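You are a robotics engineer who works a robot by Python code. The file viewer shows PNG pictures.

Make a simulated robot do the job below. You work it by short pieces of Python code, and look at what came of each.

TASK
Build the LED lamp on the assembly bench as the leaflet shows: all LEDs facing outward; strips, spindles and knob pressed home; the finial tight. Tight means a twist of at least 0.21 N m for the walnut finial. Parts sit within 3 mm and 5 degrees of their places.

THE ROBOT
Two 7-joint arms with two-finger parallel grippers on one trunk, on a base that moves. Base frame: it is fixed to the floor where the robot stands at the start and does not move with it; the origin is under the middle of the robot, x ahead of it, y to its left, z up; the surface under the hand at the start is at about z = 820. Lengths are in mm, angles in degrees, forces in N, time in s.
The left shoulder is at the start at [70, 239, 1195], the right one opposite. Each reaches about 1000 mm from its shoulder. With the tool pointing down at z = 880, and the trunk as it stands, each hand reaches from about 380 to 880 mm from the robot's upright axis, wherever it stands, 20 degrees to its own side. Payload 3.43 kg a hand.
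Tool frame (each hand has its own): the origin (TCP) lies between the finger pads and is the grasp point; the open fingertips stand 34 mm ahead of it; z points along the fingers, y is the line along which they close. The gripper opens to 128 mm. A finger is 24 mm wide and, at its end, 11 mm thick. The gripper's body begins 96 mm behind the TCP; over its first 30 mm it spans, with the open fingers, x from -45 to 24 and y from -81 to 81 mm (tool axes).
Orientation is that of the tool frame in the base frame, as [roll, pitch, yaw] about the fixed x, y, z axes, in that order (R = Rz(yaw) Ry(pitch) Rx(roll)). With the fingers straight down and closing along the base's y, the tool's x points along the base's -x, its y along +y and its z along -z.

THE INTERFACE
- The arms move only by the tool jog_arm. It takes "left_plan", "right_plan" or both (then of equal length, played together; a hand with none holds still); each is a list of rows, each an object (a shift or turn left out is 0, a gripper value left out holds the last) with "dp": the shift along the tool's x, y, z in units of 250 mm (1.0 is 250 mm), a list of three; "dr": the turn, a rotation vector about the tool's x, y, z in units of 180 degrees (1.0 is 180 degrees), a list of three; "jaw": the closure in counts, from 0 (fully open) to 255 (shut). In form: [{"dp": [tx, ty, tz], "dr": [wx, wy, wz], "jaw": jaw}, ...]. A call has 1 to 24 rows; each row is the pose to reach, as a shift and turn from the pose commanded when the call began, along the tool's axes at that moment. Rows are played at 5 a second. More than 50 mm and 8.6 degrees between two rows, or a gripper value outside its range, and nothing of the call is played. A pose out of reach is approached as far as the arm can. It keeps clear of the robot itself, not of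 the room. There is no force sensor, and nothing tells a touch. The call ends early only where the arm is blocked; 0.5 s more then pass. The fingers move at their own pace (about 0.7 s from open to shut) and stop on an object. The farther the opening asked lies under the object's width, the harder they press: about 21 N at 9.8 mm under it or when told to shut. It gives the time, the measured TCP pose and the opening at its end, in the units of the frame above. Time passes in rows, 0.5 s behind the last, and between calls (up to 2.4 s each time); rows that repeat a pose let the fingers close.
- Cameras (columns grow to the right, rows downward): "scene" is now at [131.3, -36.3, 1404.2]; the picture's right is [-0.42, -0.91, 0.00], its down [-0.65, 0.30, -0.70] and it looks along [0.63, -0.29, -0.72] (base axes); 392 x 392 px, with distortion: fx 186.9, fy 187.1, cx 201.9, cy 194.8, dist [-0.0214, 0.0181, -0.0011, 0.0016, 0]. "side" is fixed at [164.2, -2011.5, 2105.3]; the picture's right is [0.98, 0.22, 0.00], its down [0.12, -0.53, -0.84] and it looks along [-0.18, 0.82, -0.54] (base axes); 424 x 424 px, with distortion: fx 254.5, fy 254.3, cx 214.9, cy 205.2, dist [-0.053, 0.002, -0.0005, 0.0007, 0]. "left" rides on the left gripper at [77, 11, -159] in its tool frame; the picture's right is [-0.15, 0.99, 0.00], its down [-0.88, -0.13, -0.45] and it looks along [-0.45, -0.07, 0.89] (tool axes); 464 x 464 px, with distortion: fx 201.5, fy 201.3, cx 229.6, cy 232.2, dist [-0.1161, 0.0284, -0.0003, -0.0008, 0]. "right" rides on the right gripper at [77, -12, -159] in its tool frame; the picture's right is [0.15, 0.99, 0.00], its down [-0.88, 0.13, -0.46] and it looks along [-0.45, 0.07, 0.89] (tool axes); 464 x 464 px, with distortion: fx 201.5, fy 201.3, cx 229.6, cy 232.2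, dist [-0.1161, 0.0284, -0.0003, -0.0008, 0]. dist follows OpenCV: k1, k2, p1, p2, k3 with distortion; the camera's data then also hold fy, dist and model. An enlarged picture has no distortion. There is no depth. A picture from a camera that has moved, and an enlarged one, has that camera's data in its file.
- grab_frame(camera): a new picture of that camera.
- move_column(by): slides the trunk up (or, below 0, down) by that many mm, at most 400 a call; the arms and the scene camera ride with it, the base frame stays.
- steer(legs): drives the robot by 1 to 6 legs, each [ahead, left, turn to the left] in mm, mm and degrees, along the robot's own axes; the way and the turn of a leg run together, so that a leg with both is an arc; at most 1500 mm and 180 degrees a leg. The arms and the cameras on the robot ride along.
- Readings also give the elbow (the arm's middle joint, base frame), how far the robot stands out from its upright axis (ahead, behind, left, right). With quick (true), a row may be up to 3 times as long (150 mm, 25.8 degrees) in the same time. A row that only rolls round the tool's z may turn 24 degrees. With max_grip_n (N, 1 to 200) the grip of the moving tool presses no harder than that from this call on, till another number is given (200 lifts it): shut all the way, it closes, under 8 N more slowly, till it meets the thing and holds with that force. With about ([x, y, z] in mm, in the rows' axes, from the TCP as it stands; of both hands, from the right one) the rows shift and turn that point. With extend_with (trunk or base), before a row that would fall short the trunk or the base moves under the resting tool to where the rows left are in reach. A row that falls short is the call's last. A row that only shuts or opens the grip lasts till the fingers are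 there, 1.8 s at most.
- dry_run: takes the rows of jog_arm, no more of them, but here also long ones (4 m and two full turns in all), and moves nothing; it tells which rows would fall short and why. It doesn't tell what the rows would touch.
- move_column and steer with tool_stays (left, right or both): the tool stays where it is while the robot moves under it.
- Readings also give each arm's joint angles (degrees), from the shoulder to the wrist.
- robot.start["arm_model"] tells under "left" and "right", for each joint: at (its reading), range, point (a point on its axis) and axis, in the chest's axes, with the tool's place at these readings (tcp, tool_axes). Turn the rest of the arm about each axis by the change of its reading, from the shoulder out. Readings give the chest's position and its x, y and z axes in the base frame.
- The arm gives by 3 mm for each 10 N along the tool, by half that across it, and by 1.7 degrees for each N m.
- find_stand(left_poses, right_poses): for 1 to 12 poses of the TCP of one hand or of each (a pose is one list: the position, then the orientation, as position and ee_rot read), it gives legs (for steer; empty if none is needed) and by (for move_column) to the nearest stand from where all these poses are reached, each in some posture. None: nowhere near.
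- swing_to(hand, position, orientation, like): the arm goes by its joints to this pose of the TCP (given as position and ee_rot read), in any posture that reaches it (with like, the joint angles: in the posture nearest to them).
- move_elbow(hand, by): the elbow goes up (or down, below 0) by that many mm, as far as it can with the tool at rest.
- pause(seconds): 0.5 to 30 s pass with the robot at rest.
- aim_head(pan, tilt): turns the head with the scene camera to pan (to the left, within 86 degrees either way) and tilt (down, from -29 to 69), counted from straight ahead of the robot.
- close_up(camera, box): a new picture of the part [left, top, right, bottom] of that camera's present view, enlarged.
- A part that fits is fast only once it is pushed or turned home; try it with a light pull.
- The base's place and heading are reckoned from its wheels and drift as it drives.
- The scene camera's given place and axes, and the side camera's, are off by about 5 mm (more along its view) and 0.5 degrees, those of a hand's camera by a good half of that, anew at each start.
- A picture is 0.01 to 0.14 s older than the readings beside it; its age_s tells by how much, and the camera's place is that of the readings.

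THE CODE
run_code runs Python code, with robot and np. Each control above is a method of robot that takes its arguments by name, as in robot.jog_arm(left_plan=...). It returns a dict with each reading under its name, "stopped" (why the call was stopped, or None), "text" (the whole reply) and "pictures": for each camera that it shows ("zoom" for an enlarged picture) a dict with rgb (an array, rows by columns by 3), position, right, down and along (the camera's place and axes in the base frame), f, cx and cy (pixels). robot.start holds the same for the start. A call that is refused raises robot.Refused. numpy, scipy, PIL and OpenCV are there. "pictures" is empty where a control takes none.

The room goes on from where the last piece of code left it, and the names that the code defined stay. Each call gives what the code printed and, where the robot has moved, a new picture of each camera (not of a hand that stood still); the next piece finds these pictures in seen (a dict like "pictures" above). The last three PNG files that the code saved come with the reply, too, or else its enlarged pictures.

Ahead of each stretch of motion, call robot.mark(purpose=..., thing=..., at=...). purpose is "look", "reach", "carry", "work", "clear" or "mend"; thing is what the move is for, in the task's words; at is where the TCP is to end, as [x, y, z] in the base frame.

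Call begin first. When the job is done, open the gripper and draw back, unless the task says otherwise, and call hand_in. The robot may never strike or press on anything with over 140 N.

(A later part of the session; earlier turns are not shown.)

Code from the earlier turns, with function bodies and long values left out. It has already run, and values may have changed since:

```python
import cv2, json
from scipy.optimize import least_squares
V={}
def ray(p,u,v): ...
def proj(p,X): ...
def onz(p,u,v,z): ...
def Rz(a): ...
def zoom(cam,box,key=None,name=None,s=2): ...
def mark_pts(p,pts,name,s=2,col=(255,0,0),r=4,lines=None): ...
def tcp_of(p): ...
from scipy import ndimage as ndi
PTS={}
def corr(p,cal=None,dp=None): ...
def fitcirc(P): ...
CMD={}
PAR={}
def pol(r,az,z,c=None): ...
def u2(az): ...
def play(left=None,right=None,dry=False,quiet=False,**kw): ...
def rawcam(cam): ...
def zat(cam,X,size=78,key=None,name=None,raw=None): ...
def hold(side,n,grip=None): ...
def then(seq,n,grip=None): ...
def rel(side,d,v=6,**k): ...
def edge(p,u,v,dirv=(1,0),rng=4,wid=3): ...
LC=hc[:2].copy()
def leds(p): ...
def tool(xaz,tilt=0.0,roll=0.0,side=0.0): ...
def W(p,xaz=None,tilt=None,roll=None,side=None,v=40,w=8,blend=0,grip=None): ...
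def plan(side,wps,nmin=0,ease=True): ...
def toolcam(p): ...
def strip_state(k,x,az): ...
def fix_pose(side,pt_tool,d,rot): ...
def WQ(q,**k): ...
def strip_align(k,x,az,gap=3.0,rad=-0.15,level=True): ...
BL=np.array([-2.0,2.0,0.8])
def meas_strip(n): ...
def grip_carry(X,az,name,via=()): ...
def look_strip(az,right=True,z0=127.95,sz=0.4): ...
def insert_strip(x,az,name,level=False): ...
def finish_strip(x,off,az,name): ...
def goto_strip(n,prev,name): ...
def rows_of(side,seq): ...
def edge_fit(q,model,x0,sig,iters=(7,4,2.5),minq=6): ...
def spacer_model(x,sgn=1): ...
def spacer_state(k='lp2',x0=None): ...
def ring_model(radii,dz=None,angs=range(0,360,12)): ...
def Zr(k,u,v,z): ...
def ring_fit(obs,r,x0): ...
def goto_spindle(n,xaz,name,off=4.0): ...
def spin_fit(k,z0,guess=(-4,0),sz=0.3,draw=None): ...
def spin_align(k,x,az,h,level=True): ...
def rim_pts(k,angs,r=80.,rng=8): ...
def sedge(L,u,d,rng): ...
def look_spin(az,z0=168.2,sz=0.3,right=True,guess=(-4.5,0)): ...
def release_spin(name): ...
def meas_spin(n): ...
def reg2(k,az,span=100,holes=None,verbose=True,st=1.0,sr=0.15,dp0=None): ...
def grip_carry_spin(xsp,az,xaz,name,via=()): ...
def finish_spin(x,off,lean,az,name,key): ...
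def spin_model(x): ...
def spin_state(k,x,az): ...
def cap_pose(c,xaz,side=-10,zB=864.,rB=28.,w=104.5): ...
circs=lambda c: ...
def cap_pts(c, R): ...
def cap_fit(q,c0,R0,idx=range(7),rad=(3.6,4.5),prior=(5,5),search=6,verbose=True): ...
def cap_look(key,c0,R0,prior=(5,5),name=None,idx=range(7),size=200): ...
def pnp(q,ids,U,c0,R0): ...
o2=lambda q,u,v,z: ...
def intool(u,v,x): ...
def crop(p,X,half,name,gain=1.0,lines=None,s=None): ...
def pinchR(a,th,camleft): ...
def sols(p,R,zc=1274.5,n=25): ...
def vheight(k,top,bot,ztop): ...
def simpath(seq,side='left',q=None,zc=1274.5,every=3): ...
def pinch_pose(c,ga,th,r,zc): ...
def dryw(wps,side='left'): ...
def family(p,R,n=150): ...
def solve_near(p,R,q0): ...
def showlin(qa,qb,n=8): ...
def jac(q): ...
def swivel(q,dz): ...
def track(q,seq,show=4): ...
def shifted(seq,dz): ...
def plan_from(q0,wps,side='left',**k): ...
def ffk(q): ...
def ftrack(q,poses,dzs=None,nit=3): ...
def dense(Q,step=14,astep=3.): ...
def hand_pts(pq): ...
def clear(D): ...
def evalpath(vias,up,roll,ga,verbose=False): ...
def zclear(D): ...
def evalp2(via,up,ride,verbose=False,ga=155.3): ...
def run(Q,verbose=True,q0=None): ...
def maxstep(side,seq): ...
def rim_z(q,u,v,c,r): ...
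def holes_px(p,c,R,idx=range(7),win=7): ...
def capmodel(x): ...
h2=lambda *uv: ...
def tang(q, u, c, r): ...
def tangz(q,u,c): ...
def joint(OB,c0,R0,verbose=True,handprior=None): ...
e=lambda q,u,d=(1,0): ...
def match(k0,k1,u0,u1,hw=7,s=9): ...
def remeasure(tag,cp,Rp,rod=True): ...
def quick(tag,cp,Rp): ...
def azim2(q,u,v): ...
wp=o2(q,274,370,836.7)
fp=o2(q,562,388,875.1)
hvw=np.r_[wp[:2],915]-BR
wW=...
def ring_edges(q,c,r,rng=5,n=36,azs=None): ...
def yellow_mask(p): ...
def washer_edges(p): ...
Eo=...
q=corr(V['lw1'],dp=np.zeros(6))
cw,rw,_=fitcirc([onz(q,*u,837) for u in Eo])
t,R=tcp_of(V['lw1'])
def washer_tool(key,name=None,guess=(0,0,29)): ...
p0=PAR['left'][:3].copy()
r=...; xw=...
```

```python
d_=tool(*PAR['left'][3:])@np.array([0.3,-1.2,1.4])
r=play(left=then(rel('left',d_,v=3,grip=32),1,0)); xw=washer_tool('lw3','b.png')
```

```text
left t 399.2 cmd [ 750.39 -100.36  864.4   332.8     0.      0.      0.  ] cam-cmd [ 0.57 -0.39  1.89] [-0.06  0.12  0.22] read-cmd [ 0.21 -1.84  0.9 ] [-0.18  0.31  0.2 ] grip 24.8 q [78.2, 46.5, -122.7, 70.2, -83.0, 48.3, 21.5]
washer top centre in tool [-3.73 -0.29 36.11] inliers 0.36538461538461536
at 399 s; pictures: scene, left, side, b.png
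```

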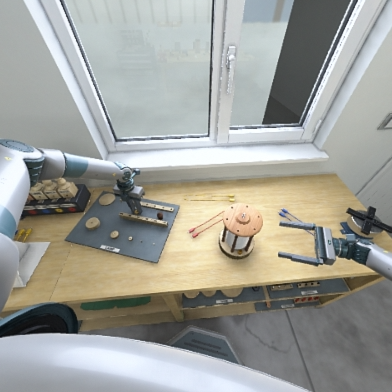

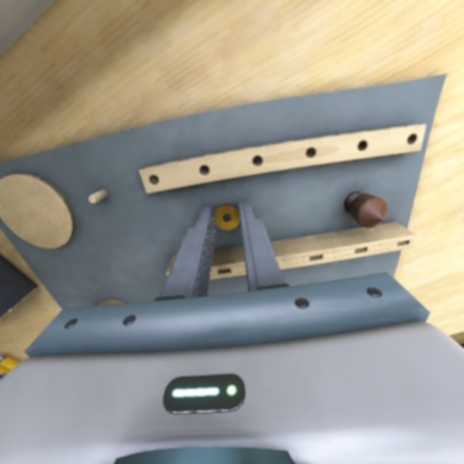

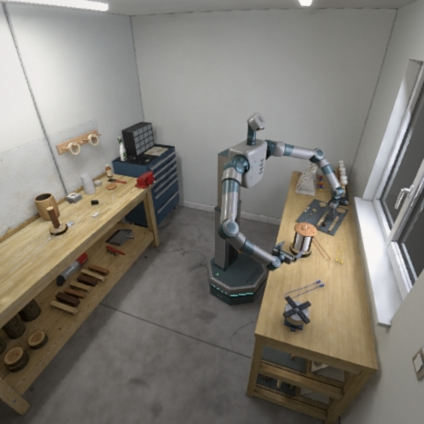

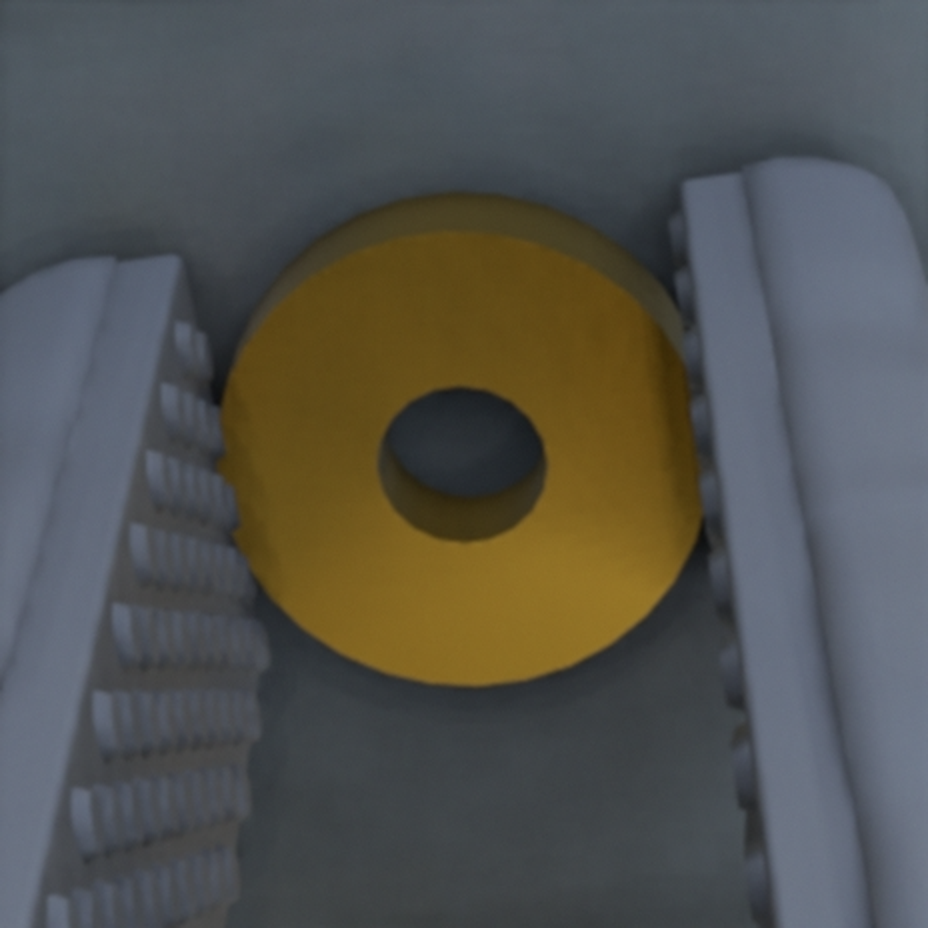

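```python
def washer_tool(key,name=None,guess=(0,0,29),zs=3.,size=50):
    raw=rawcam('left'); t,R=tcp_of(raw); p=zat('left',t+R@np.array(guess,float),size,key,name,raw=raw); q=toolcam(p)
    ao=np.radians(np.r_[-50:51:8,130:231:8]); ai=np.radians(np.arange(0,360,12))
    def model(x):
        P=np.r_[np.c_[13*np.cos(ao),13*np.sin(ao),0*ao],np.c_[4.41*np.cos(ai),4.41*np.sin(ai),0*ai]]+x
        a=np.r_[ao,ai]; return P,np.c_[-np.sin(a),np.cos(a),0*a]
    x,st,E=edge_fit(q,model,np.array(guess,float),np.array([3,3,zs]),iters=(9,4,2.5)); print('washer top centre in tool',x,st)
    if name: mark_pts(p,E,name)
    return x
xw=washer_tool('lw3',guess=(-0.5,0,29.3)); assert 28<xw[2]<31
tg=np.r_[LC,1051.5+6+xw[2]+6]-tool(245)@np.r_[xw[:2],0]-BL
robot.mark(purpose="carry", thing="brass washer", at=[LC[0],LC[1],1065])
p0=PAR['left'][:3].copy()
seq=plan('left',[W(p0+[0,0,30],v=16,blend=.8),W([735,-125,1010],325,v=42,w=7,blend=2),W([540,-440,1135],255,v=45,w=8,blend=2),W(tg+[0,0,25],245,v=34,w=8,blend=1),W(tg,v=10)])
print(len(seq),maxstep('left',seq)); r=play(left=seq)
xw=washer_tool('lw4','a.png',xw); zat('right',pol(0,0,1050),44,'rw4','b.png'); zat('scene',pol(0,0,1055),20,'sw4','c.png')
```

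```text
washer top centre in tool [-0.08 -0.12 28.46] (0.34, 0.7)
22 (np.float64(43.661244718154734), np.float64(7.816744516320117))
left t 404.8 cmd [ 479.14 -541.84 1091.16  245.      0.      0.      0.  ] cam-cmd [ 1.24 -1.06  0.25] [ 0.   -0.15  0.1 ] read-cmd [ 1.16 -1.36  0.04] [-0.04 -0.09  0.2 ] grip 24.8 q [97.8, 6.3, -111.7, 93.3, -83.3, 68.7, -5.5]
washer top centre in tool [-0.09 -0.1  28.45] (0.47, 0.64)
at 405 s; pictures: scene, left, side, a.png, b.png, c.png
```

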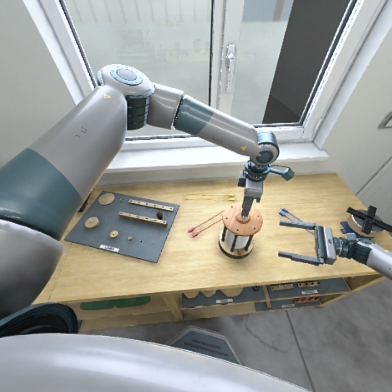

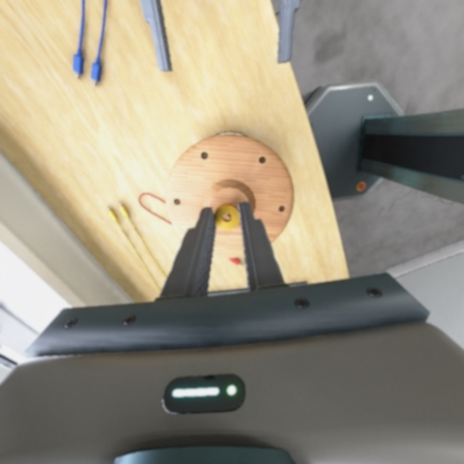

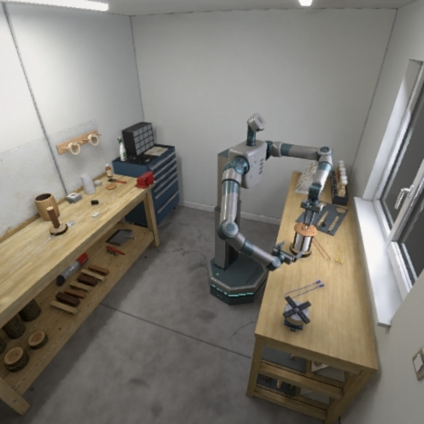

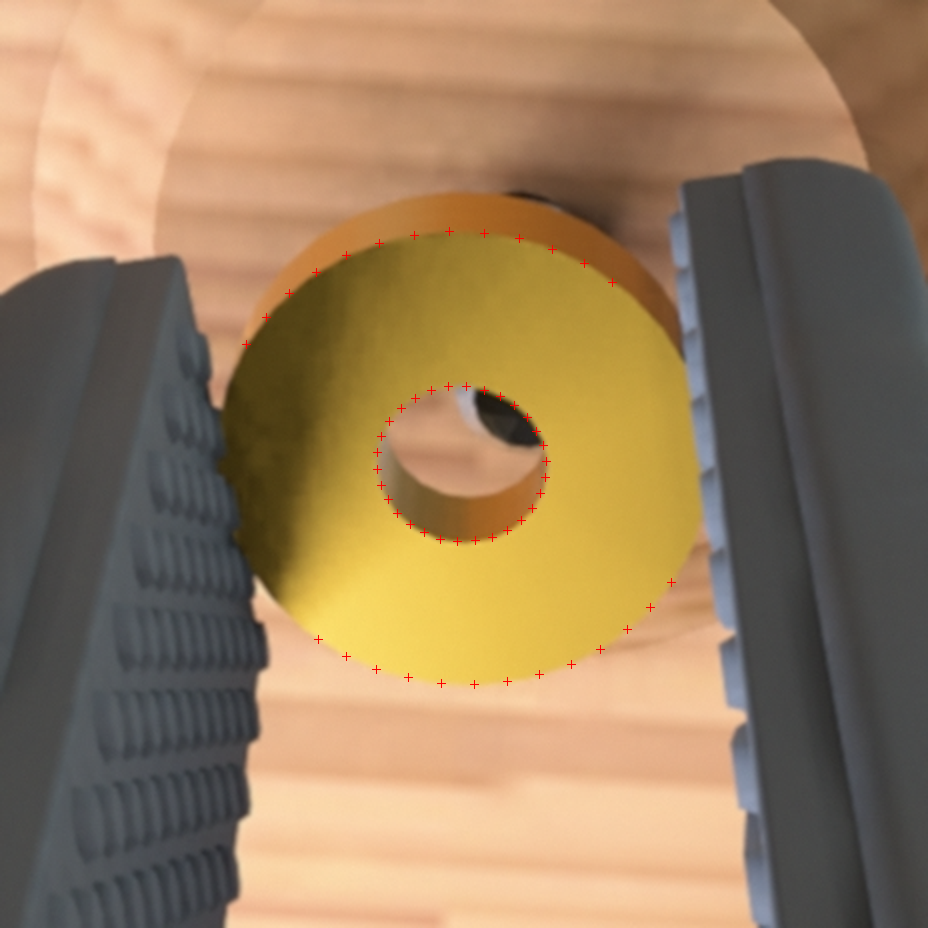

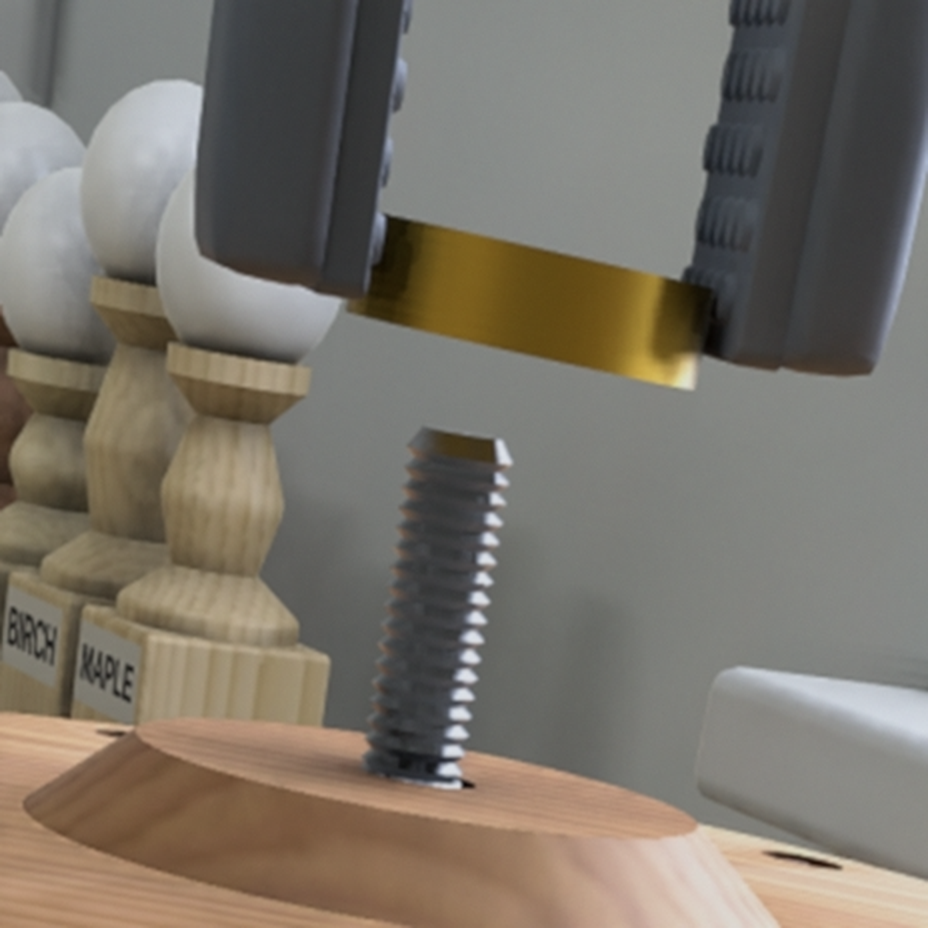

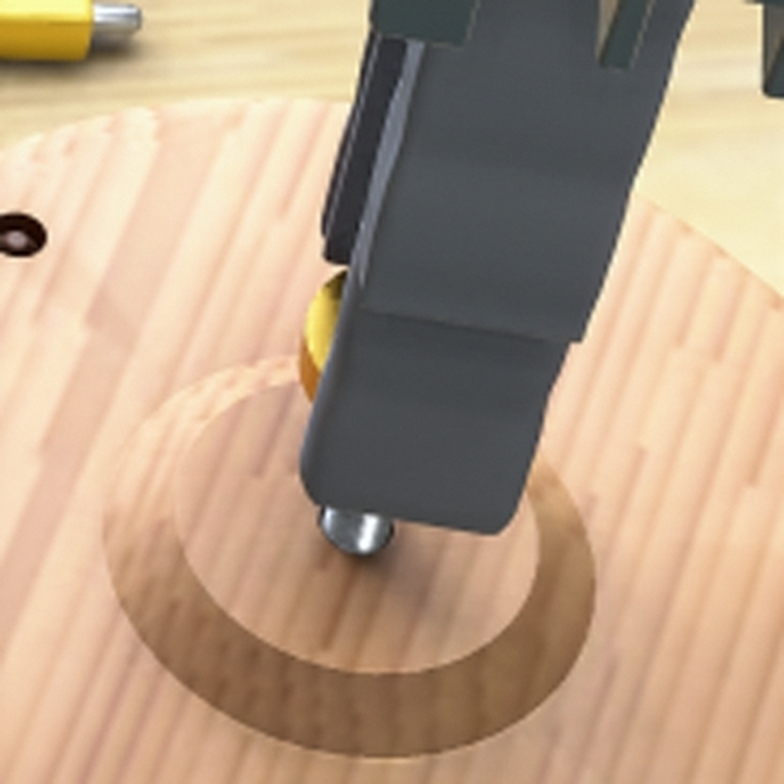

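```python
q=corr(V['rw4']); D_=np.linalg.norm(q['position'][:2]-LC); a0=np.degrees(np.arctan2(*(LC-q['position'][:2])[::-1]))
latw=D_*((azim2(q,346,310)+azim2(q,695,389))/2-(azim2(q,408,446)+azim2(q,513,461))/2); print('view az',a0,'washer lateral (left +)',latw,'dia',D_*(azim2(q,346,310)-azim2(q,695,389)))
zb=np.mean([tangz(q,h2(*u),LC) for u in[(346,310),(695,389)]]); zr=np.mean([tangz(q,h2(*u),LC) for u in[(422,427),(502,439)]]); print('gap',zb-zr,'rod top',zr,'flat dia',D_*(azim2(q,422,427)-azim2(q,502,439)),'boss top',np.mean([tangz(q,h2(*u),LC) for u in[(138,728),(695,822)]]))
ql=toolcam(V['lw4'])
def plt_(q,u,z): o,d=ray(q,*u); return o+d*(z-o[2])/d[2]
zt=xw[2]+6+zb-zr; P=np.array([plt_(ql,h2(*u),zt) for u in[(475,395),(481,418),(498,436),(520,446),(538,446)]])
s=least_squares(lambda c: np.linalg.norm(P[:,:2]-c,axis=1)-3.0,[2,3]); t,R=tcp_of(V['lw4']); dW=R@np.r_[s.x-xw[:2],0]; print('rod in tool',s.x,s.fun,'move',dW,'lateral of move',dW@u2(a0+90))
p=zat('left',pol(0,0,1023),170,'lw4c'); c,Rc,obs=cap_fit(corr(p,dp=np.zeros(6)),np.r_[LC,1023.],Rz(82.26),idx=range(6),prior=(4,.2),search=10); print('cap centre - washer',c-(t+R@xw))
```

```text
view az 57.51603301609445 washer lateral (left +) -3.177716943647133 dia 25.942162116858654
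gap 5.558131980607413 rod top 1052.3527936813073 flat dia 5.9493124382269595 boss top 1030.523713446807
rod in tool [-1.38  3.39] [ 0.03 -0.01 -0.05  0.02  0.02] move [-2.62  2.64 -0.01] lateral of move 3.6294210592081844
[1, 2, 3, 4] res px [-0.02  0.   -0.   -0.    0.03 -0.02 -0.01  0.02] x [ 1.45 -0.82 -0.39  0.01  0.05  0.1 ] sd [0.04 0.04 0.14 0.15 0.14 0.04]
cap centre - washer [ -1.86   2.21 -40.36]
at 405 s; pictures: 1029_zoom.png
```

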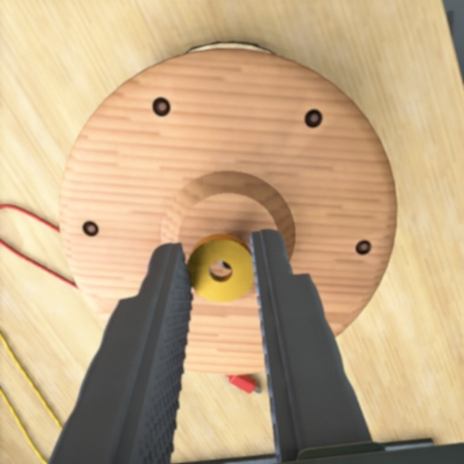

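```python
play(left=rel('left',[-2.35,2.4,-4],v=3))
xw=washer_tool('lw5','a.png',xw); zat('right',pol(0,0,1050),44,'rw5','b.png')
p=zat('left',pol(0,0,1023),180,'lw5c'); t,R=tcp_of(p); c,Rc,obs=cap_fit(corr(p,dp=np.zeros(6)),np.r_[LC,1023.],Rz(82.26),idx=range(6),prior=(4,.2),search=10); print('cap centre - washer',c-(t+R@xw))
```

```text
left t 406.1 cmd [ 476.79 -539.44 1087.16  245.      0.      0.      0.  ] cam-cmd [0.54 0.62 0.03] [-0.03 -0.17  0.2 ] read-cmd [ 0.11 -1.16  0.04] [-0.04 -0.09  0.2 ] grip 24.8 q [97.5, 6.5, -112.0, 94.0, -83.8, 68.4, -4.8]
washer top centre in tool [-0.16 -0.11 28.62] (0.38, 0.68)
[1, 2, 3, 4] res px [-0.04  0.02  0.01 -0.01  0.02 -0.04  0.    0.04] x [ 0.85  0.16 -0.99 -0.    0.04  0.17] sd [0.04 0.04 0.14 0.15 0.15 0.04]
cap centre - washer [  0.55  -0.93 -36.56]
at 406 s; pictures: scene, left, side, a.png, b.png
```

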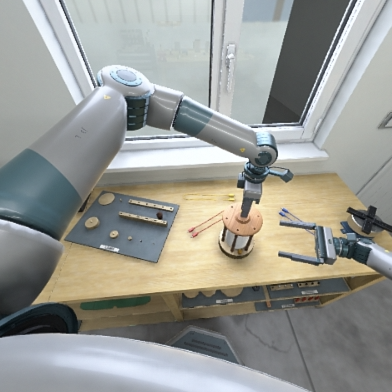

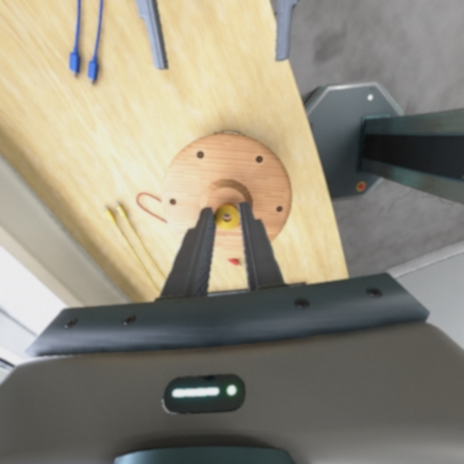

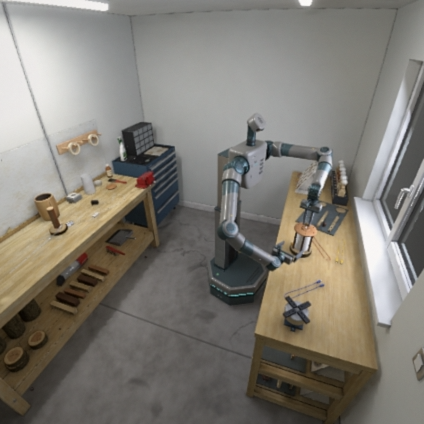

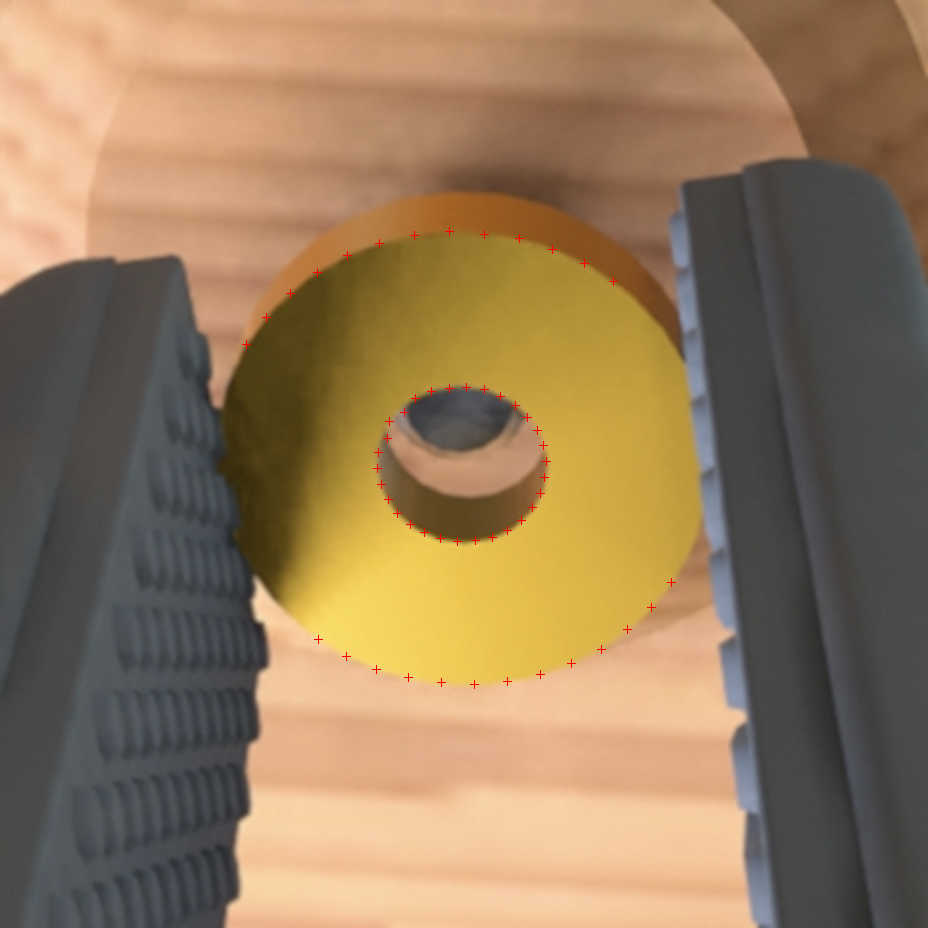

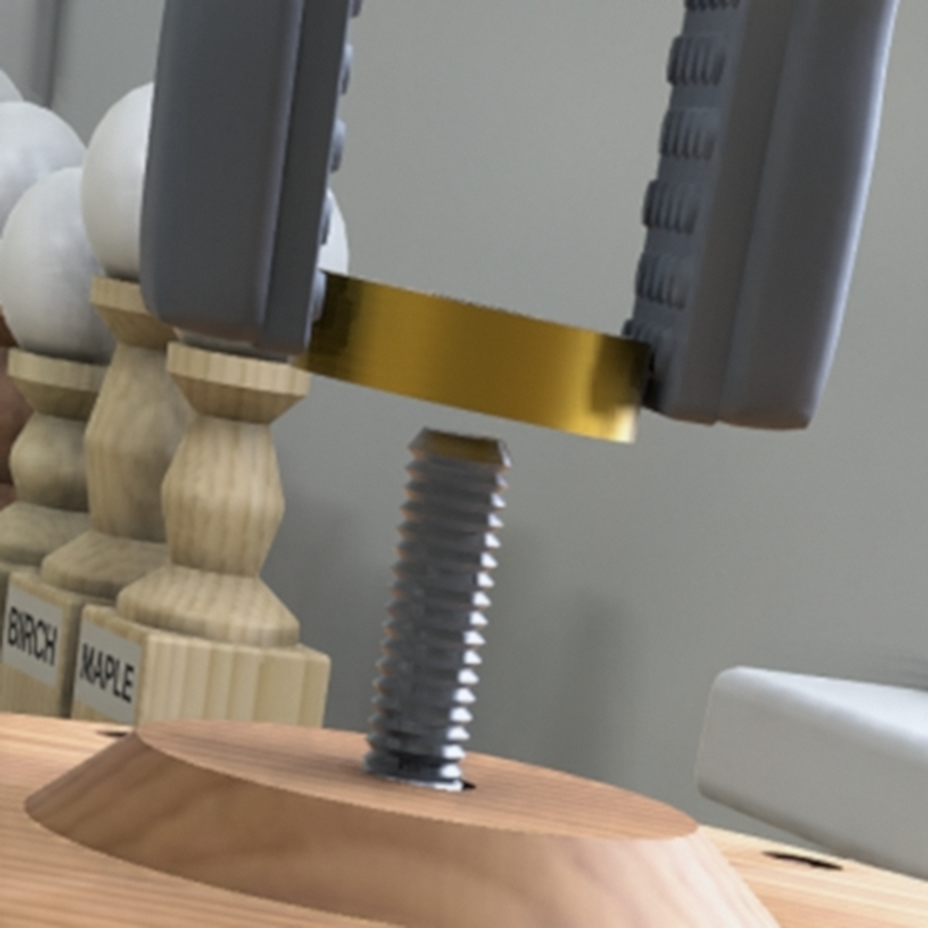

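```python
p0=PAR['left'][:3].copy()
play(left=plan('left',[W(p0+[0,-0.5,-0.8],v=1),W(p0+[0,-0.5,-7],v=2.5)]),quiet=True)
def capoff(key):
    p=zat('left',pol(0,0,1023),200,key); t,R=tcp_of(p); c,Rc,obs=cap_fit(corr(p,dp=np.zeros(6)),np.r_[LC,1022.5],Rz(82.26),idx=range(6),prior=(4,.2),search=10,verbose=False); return c-t,R
xw2=washer_tool('lw6',None,xw); d_,R=capoff('lw6c'); dd=d_-R@xw2; print('cap centre - washer',dd)
if dd[2]>-31 and abs(xw2[2]-xw[2])<1:
    dz=dd[2]+6+6.7-0.2
    play(left=rel('left',[0,0,dz],v=4))
    xw2=washer_tool('lw7','a.png',xw); d_,R=capoff('lw7c'); print('cap centre - washer',d_-R@xw2)
zat('right',pol(0,0,1042),44,'rw7','b.png')
```

```text
washer top centre in tool [-0.28 -0.15 28.95] (0.4, 0.73)
cap centre - washer [  0.48  -1.02 -28.66]
left t 409.4 cmd [ 476.79 -539.94 1064.    245.      0.      0.      0.  ] cam-cmd [-0.94  0.39  0.65] [-0.09 -0.21  0.12] read-cmd [ 1.01  0.84 -0.  ] [-0.04 -0.09  0.2 ] grip 24.8 q [95.6, 6.1, -113.1, 93.3, -85.7, 67.1, -4.5]
washer top centre in tool [-0.18 -0.13 28.72] (0.69, 0.5)
cap centre - washer [  0.95  -0.46 -13.63]
at 409 s; pictures: scene, left, side, a.png, b.png
```

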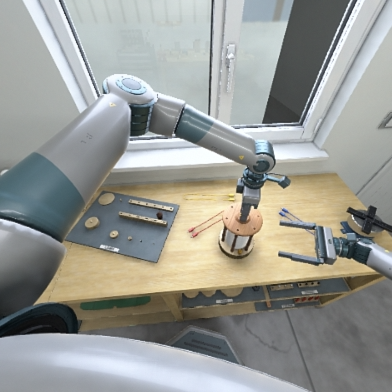

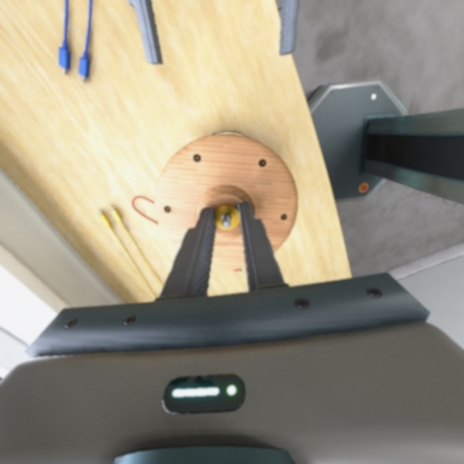

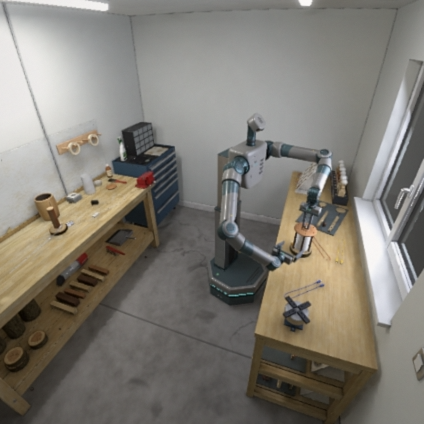

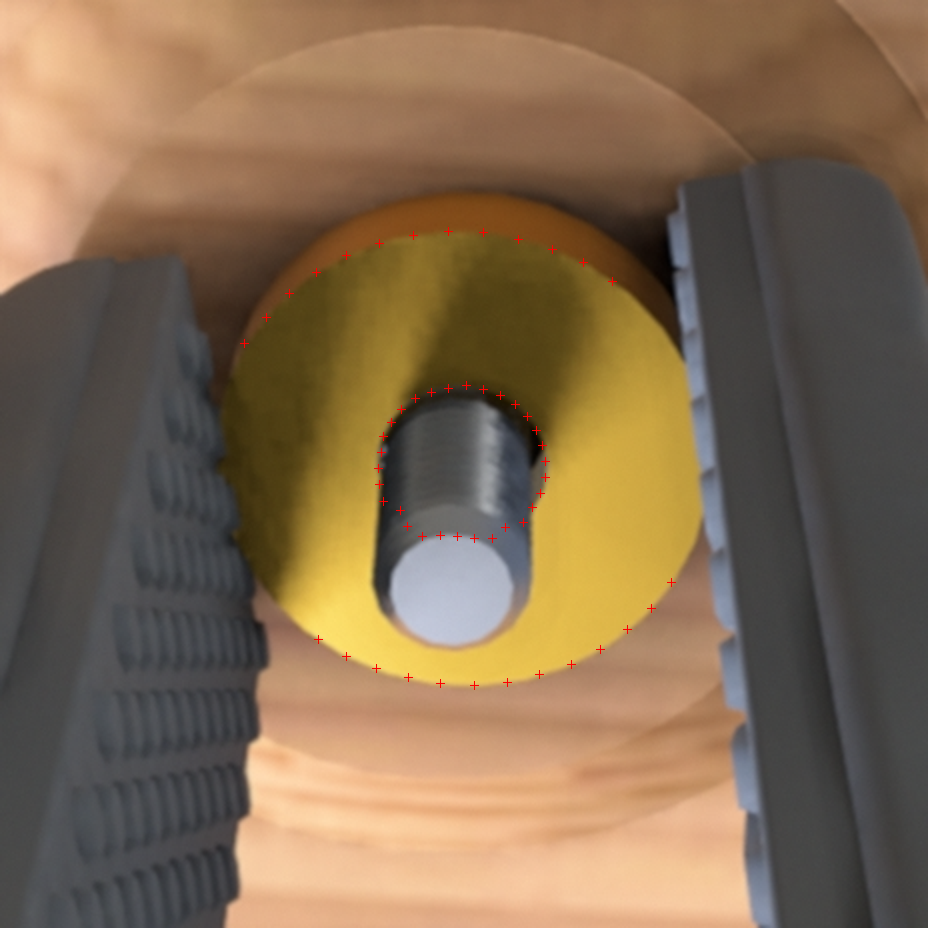

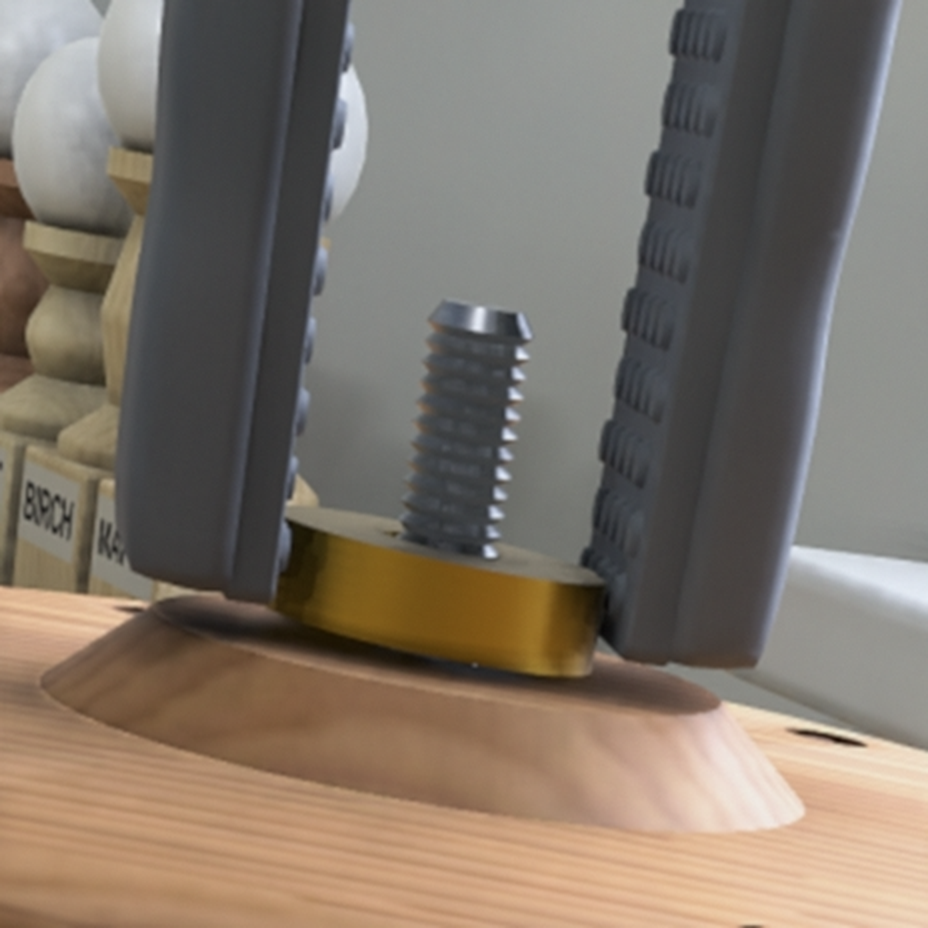

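```python
import os
print(sorted(os.listdir('.')))
for k,p in V.items():
    q=corr(p); X=PTS['fin']-[0,0,22]; u,v=proj(q,X)[0]; d=X-q['position']; n=p['rgb'].shape[0]
    if d@q['along']>0 and 0<u<n and 0<v<n and p['f']/np.linalg.norm(d)>1.2: print(k,'elev',round(np.degrees(np.arctan2(-d[2],np.hypot(*d[:2])))),'px/mm',round(p['f']/np.linalg.norm(d),2))
zat('right',fp-[0,0,22],24,'rfin','a.png')
zoom('scene',[0,215,70,285],'sleaf2','b.png')
RA=262.26
d=dryw([W(pol(130,RA,999),RA-180,-80),W(pol(86.6,RA,991.5))],'right')
```

```text
['.link', '.mark', '.new', '.shown', 'a.png', 'b.png', 'c.png', 'f_a.png', 'now.json', 'pics', 'printed.txt']
l1_fB elev 63 px/mm 1.72
l2_knob elev 66 px/mm 2.55
r2_mat elev 17 px/mm 1.27
r3_knob elev 17 px/mm 1.63
r4_knob elev 17 px/mm 1.63
l14 elev 68 px/mm 3.57
r14t elev 17 px/mm 1.44
l15 elev 65 px/mm 4.04
l16 elev 70 px/mm 3.33
rt elev 17 px/mm 1.47
rp2 elev 16 px/mm 1.48
lsh elev 58 px/mm 1.62
f_a elev 60 px/mm 5.5
swf elev 52 px/mm 1.27
lf1 elev 57 px/mm 5.35
lrk elev 57 px/mm 1.35
every row is in reach
at 409 s; pictures: scene, side, a.png, b.png
```

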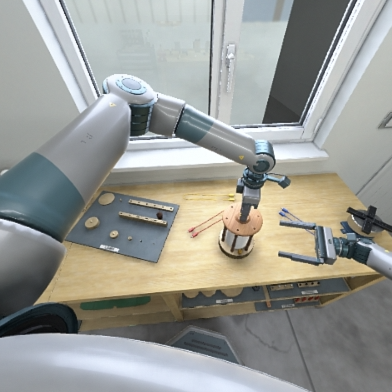

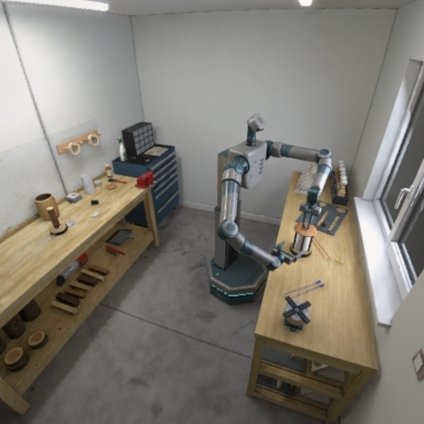

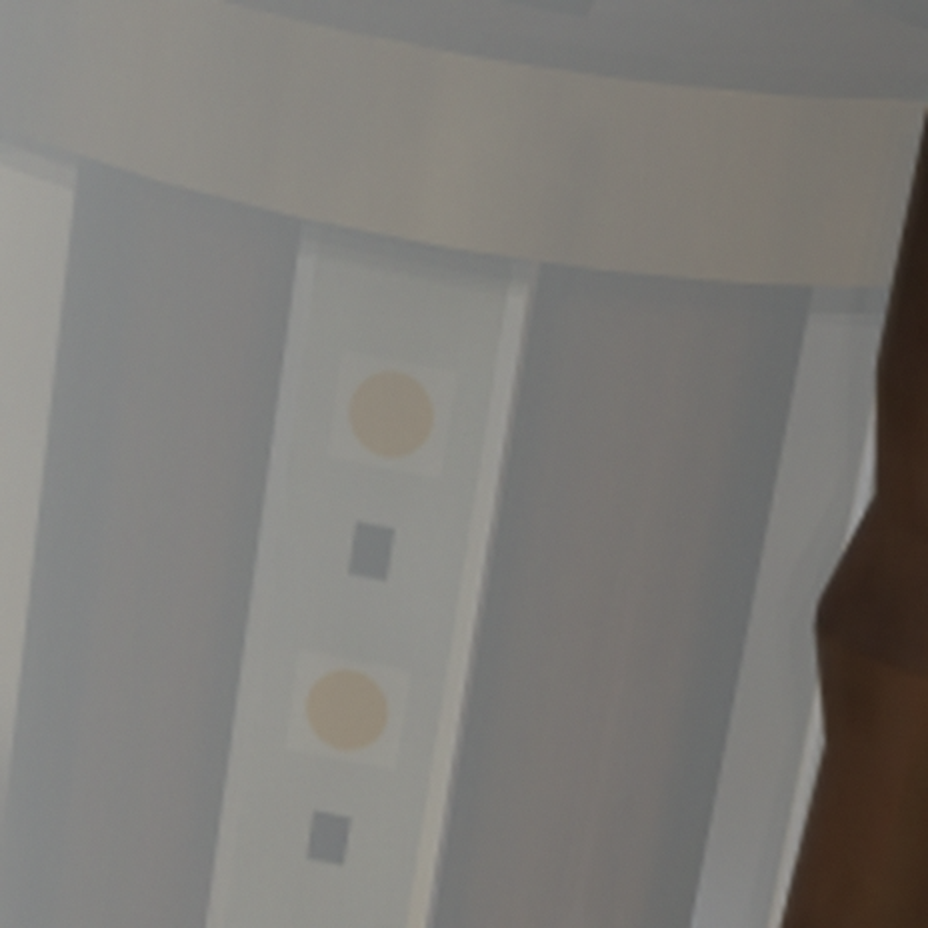

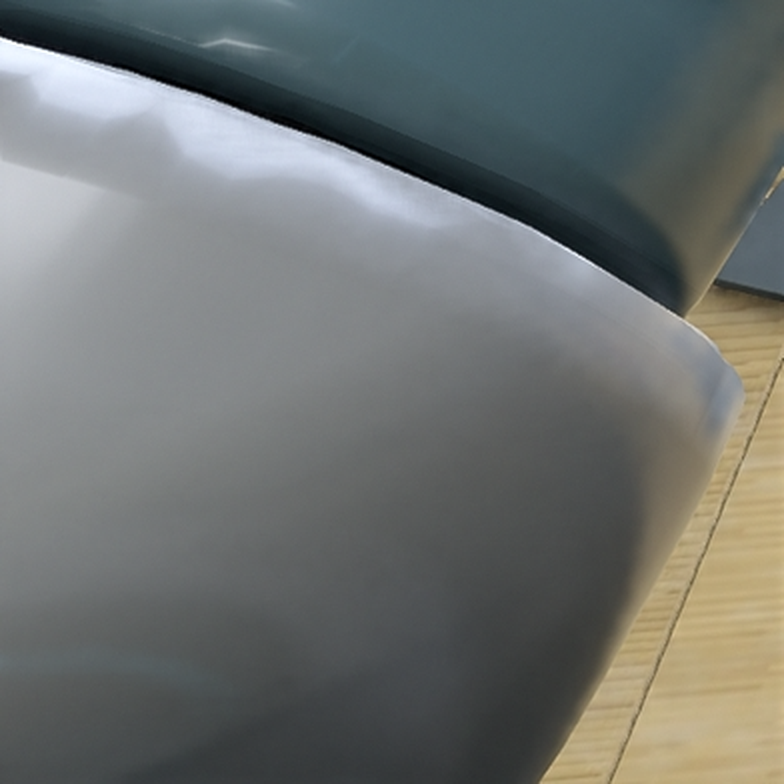

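```python
X=PTS['fin']-[0,0,22]
crop(V['r4_knob'],X,55,'a.png',1.8)
crop(V['r14t'],X,50,'b.png',1.8)
```

```text
at 409 s; pictures: a.png, b.png
```

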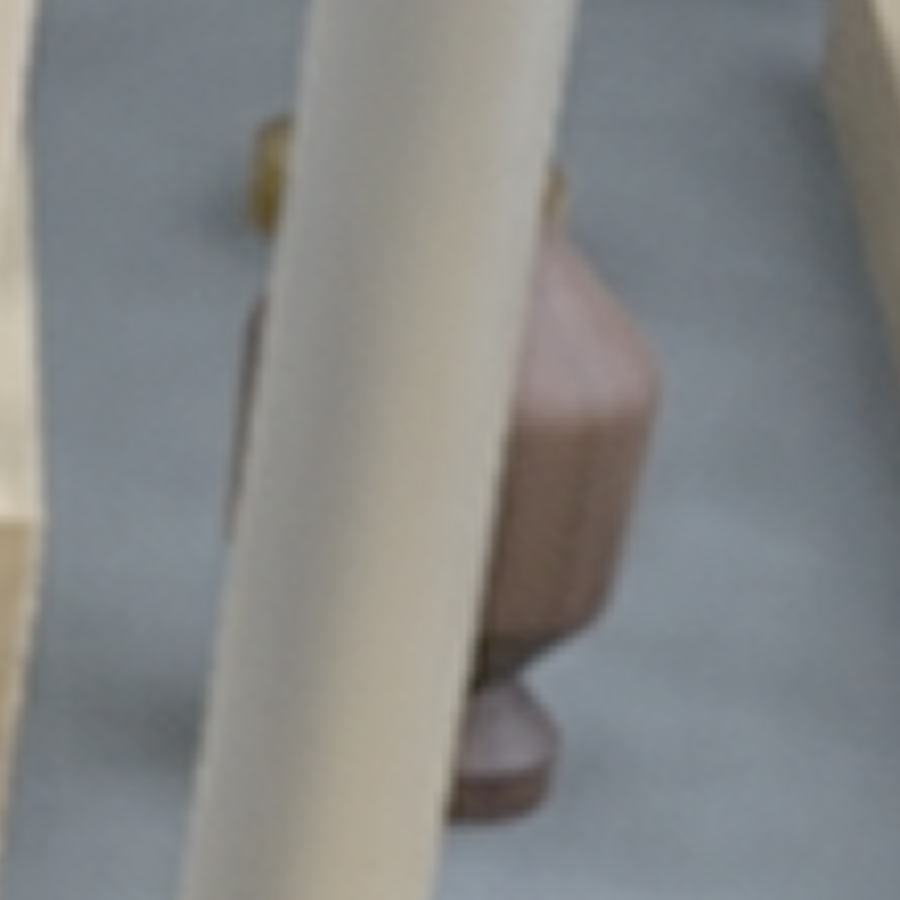

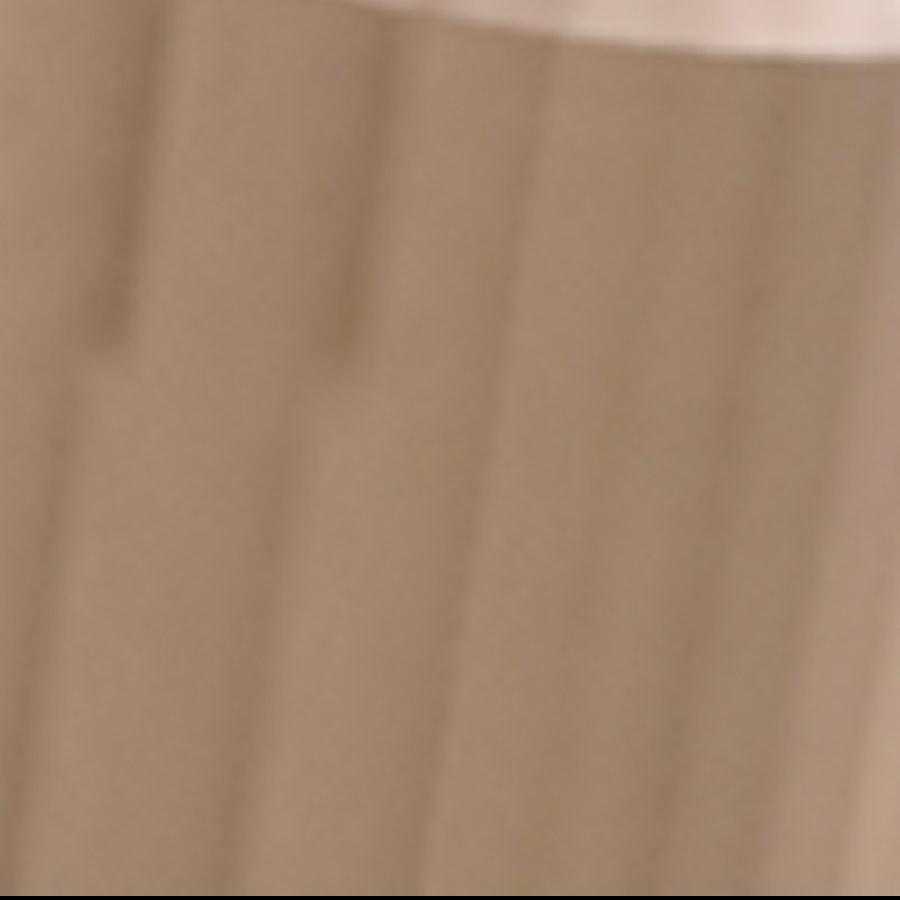

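```python
play(left=then(rel('left',[0,0,-1.3],v=2),1,34),quiet=True)
robot.mark(purpose="reach", thing="walnut finial", at=[fp[0],fp[1],877])
p0=PAR['left'][:3].copy(); hvf=np.r_[fp[:2],925]-np.array([0.5,-0.7,1])
sl=plan('left',[W(p0+[0,0,55],v=24,blend=1.2,grip=40),W([620,-320,1100],300,v=45,w=8,blend=2,grip=48),W(hvf+[0,0,40],338,v=42,w=8,blend=1.2),W(hvf,v=20)])
sr=plan('right',[W(pol(150,RA-4,990),RA-182,-80,v=9,w=3,blend=1.5,grip=50),W(pol(122,RA,997.5),RA-180,v=7,w=3,grip=34)],nmin=len(sl))
print(len(sl),len(sr),maxstep('left',sl),maxstep('right',sr))
r=play(left=sl,right=sr)
zat('left',fp-[0,0,22],64,'lf2','a.png'); zat('right',pol(61,RA,990),130,'rs1','b.png'); zat('right',pol(0,0,1040),56,'rs2','c.png')
```

```text
18 18 (np.float64(38.575649099846395), np.float64(7.962962962963006)) (np.float64(7.058899589566702), np.float64(2.0470329372006666))
left t 415.3 cmd [ 685.67 -214.72  924.    338.      0.      0.      0.  ] cam-cmd [-0.12 -0.48  2.05] [ 0.03  0.2  -0.08] read-cmd [ 0.93 -0.88 -0.2 ] [-0.06  0.13 -0.2 ] grip 47.9 q [87.0, 41.9, -124.9, 88.5, -91.7, 52.9, 50.8]
right t 415.3 cmd [ 460.86 -660.71  997.5    82.26  -80.      0.      0.  ] cam-cmd [-1.58  0.88  1.37] [ 0.25  0.3  -0.33] read-cmd [-0.66  0.91  0.  ] [ 0.22  0.12 -0.47] grip 34.8 q [54.3, 36.3, -79.4, 54.9, -25.6, 83.2, -114.6]
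at 415 s; pictures: scene, right, left, side, a.png, b.png, c.png
```

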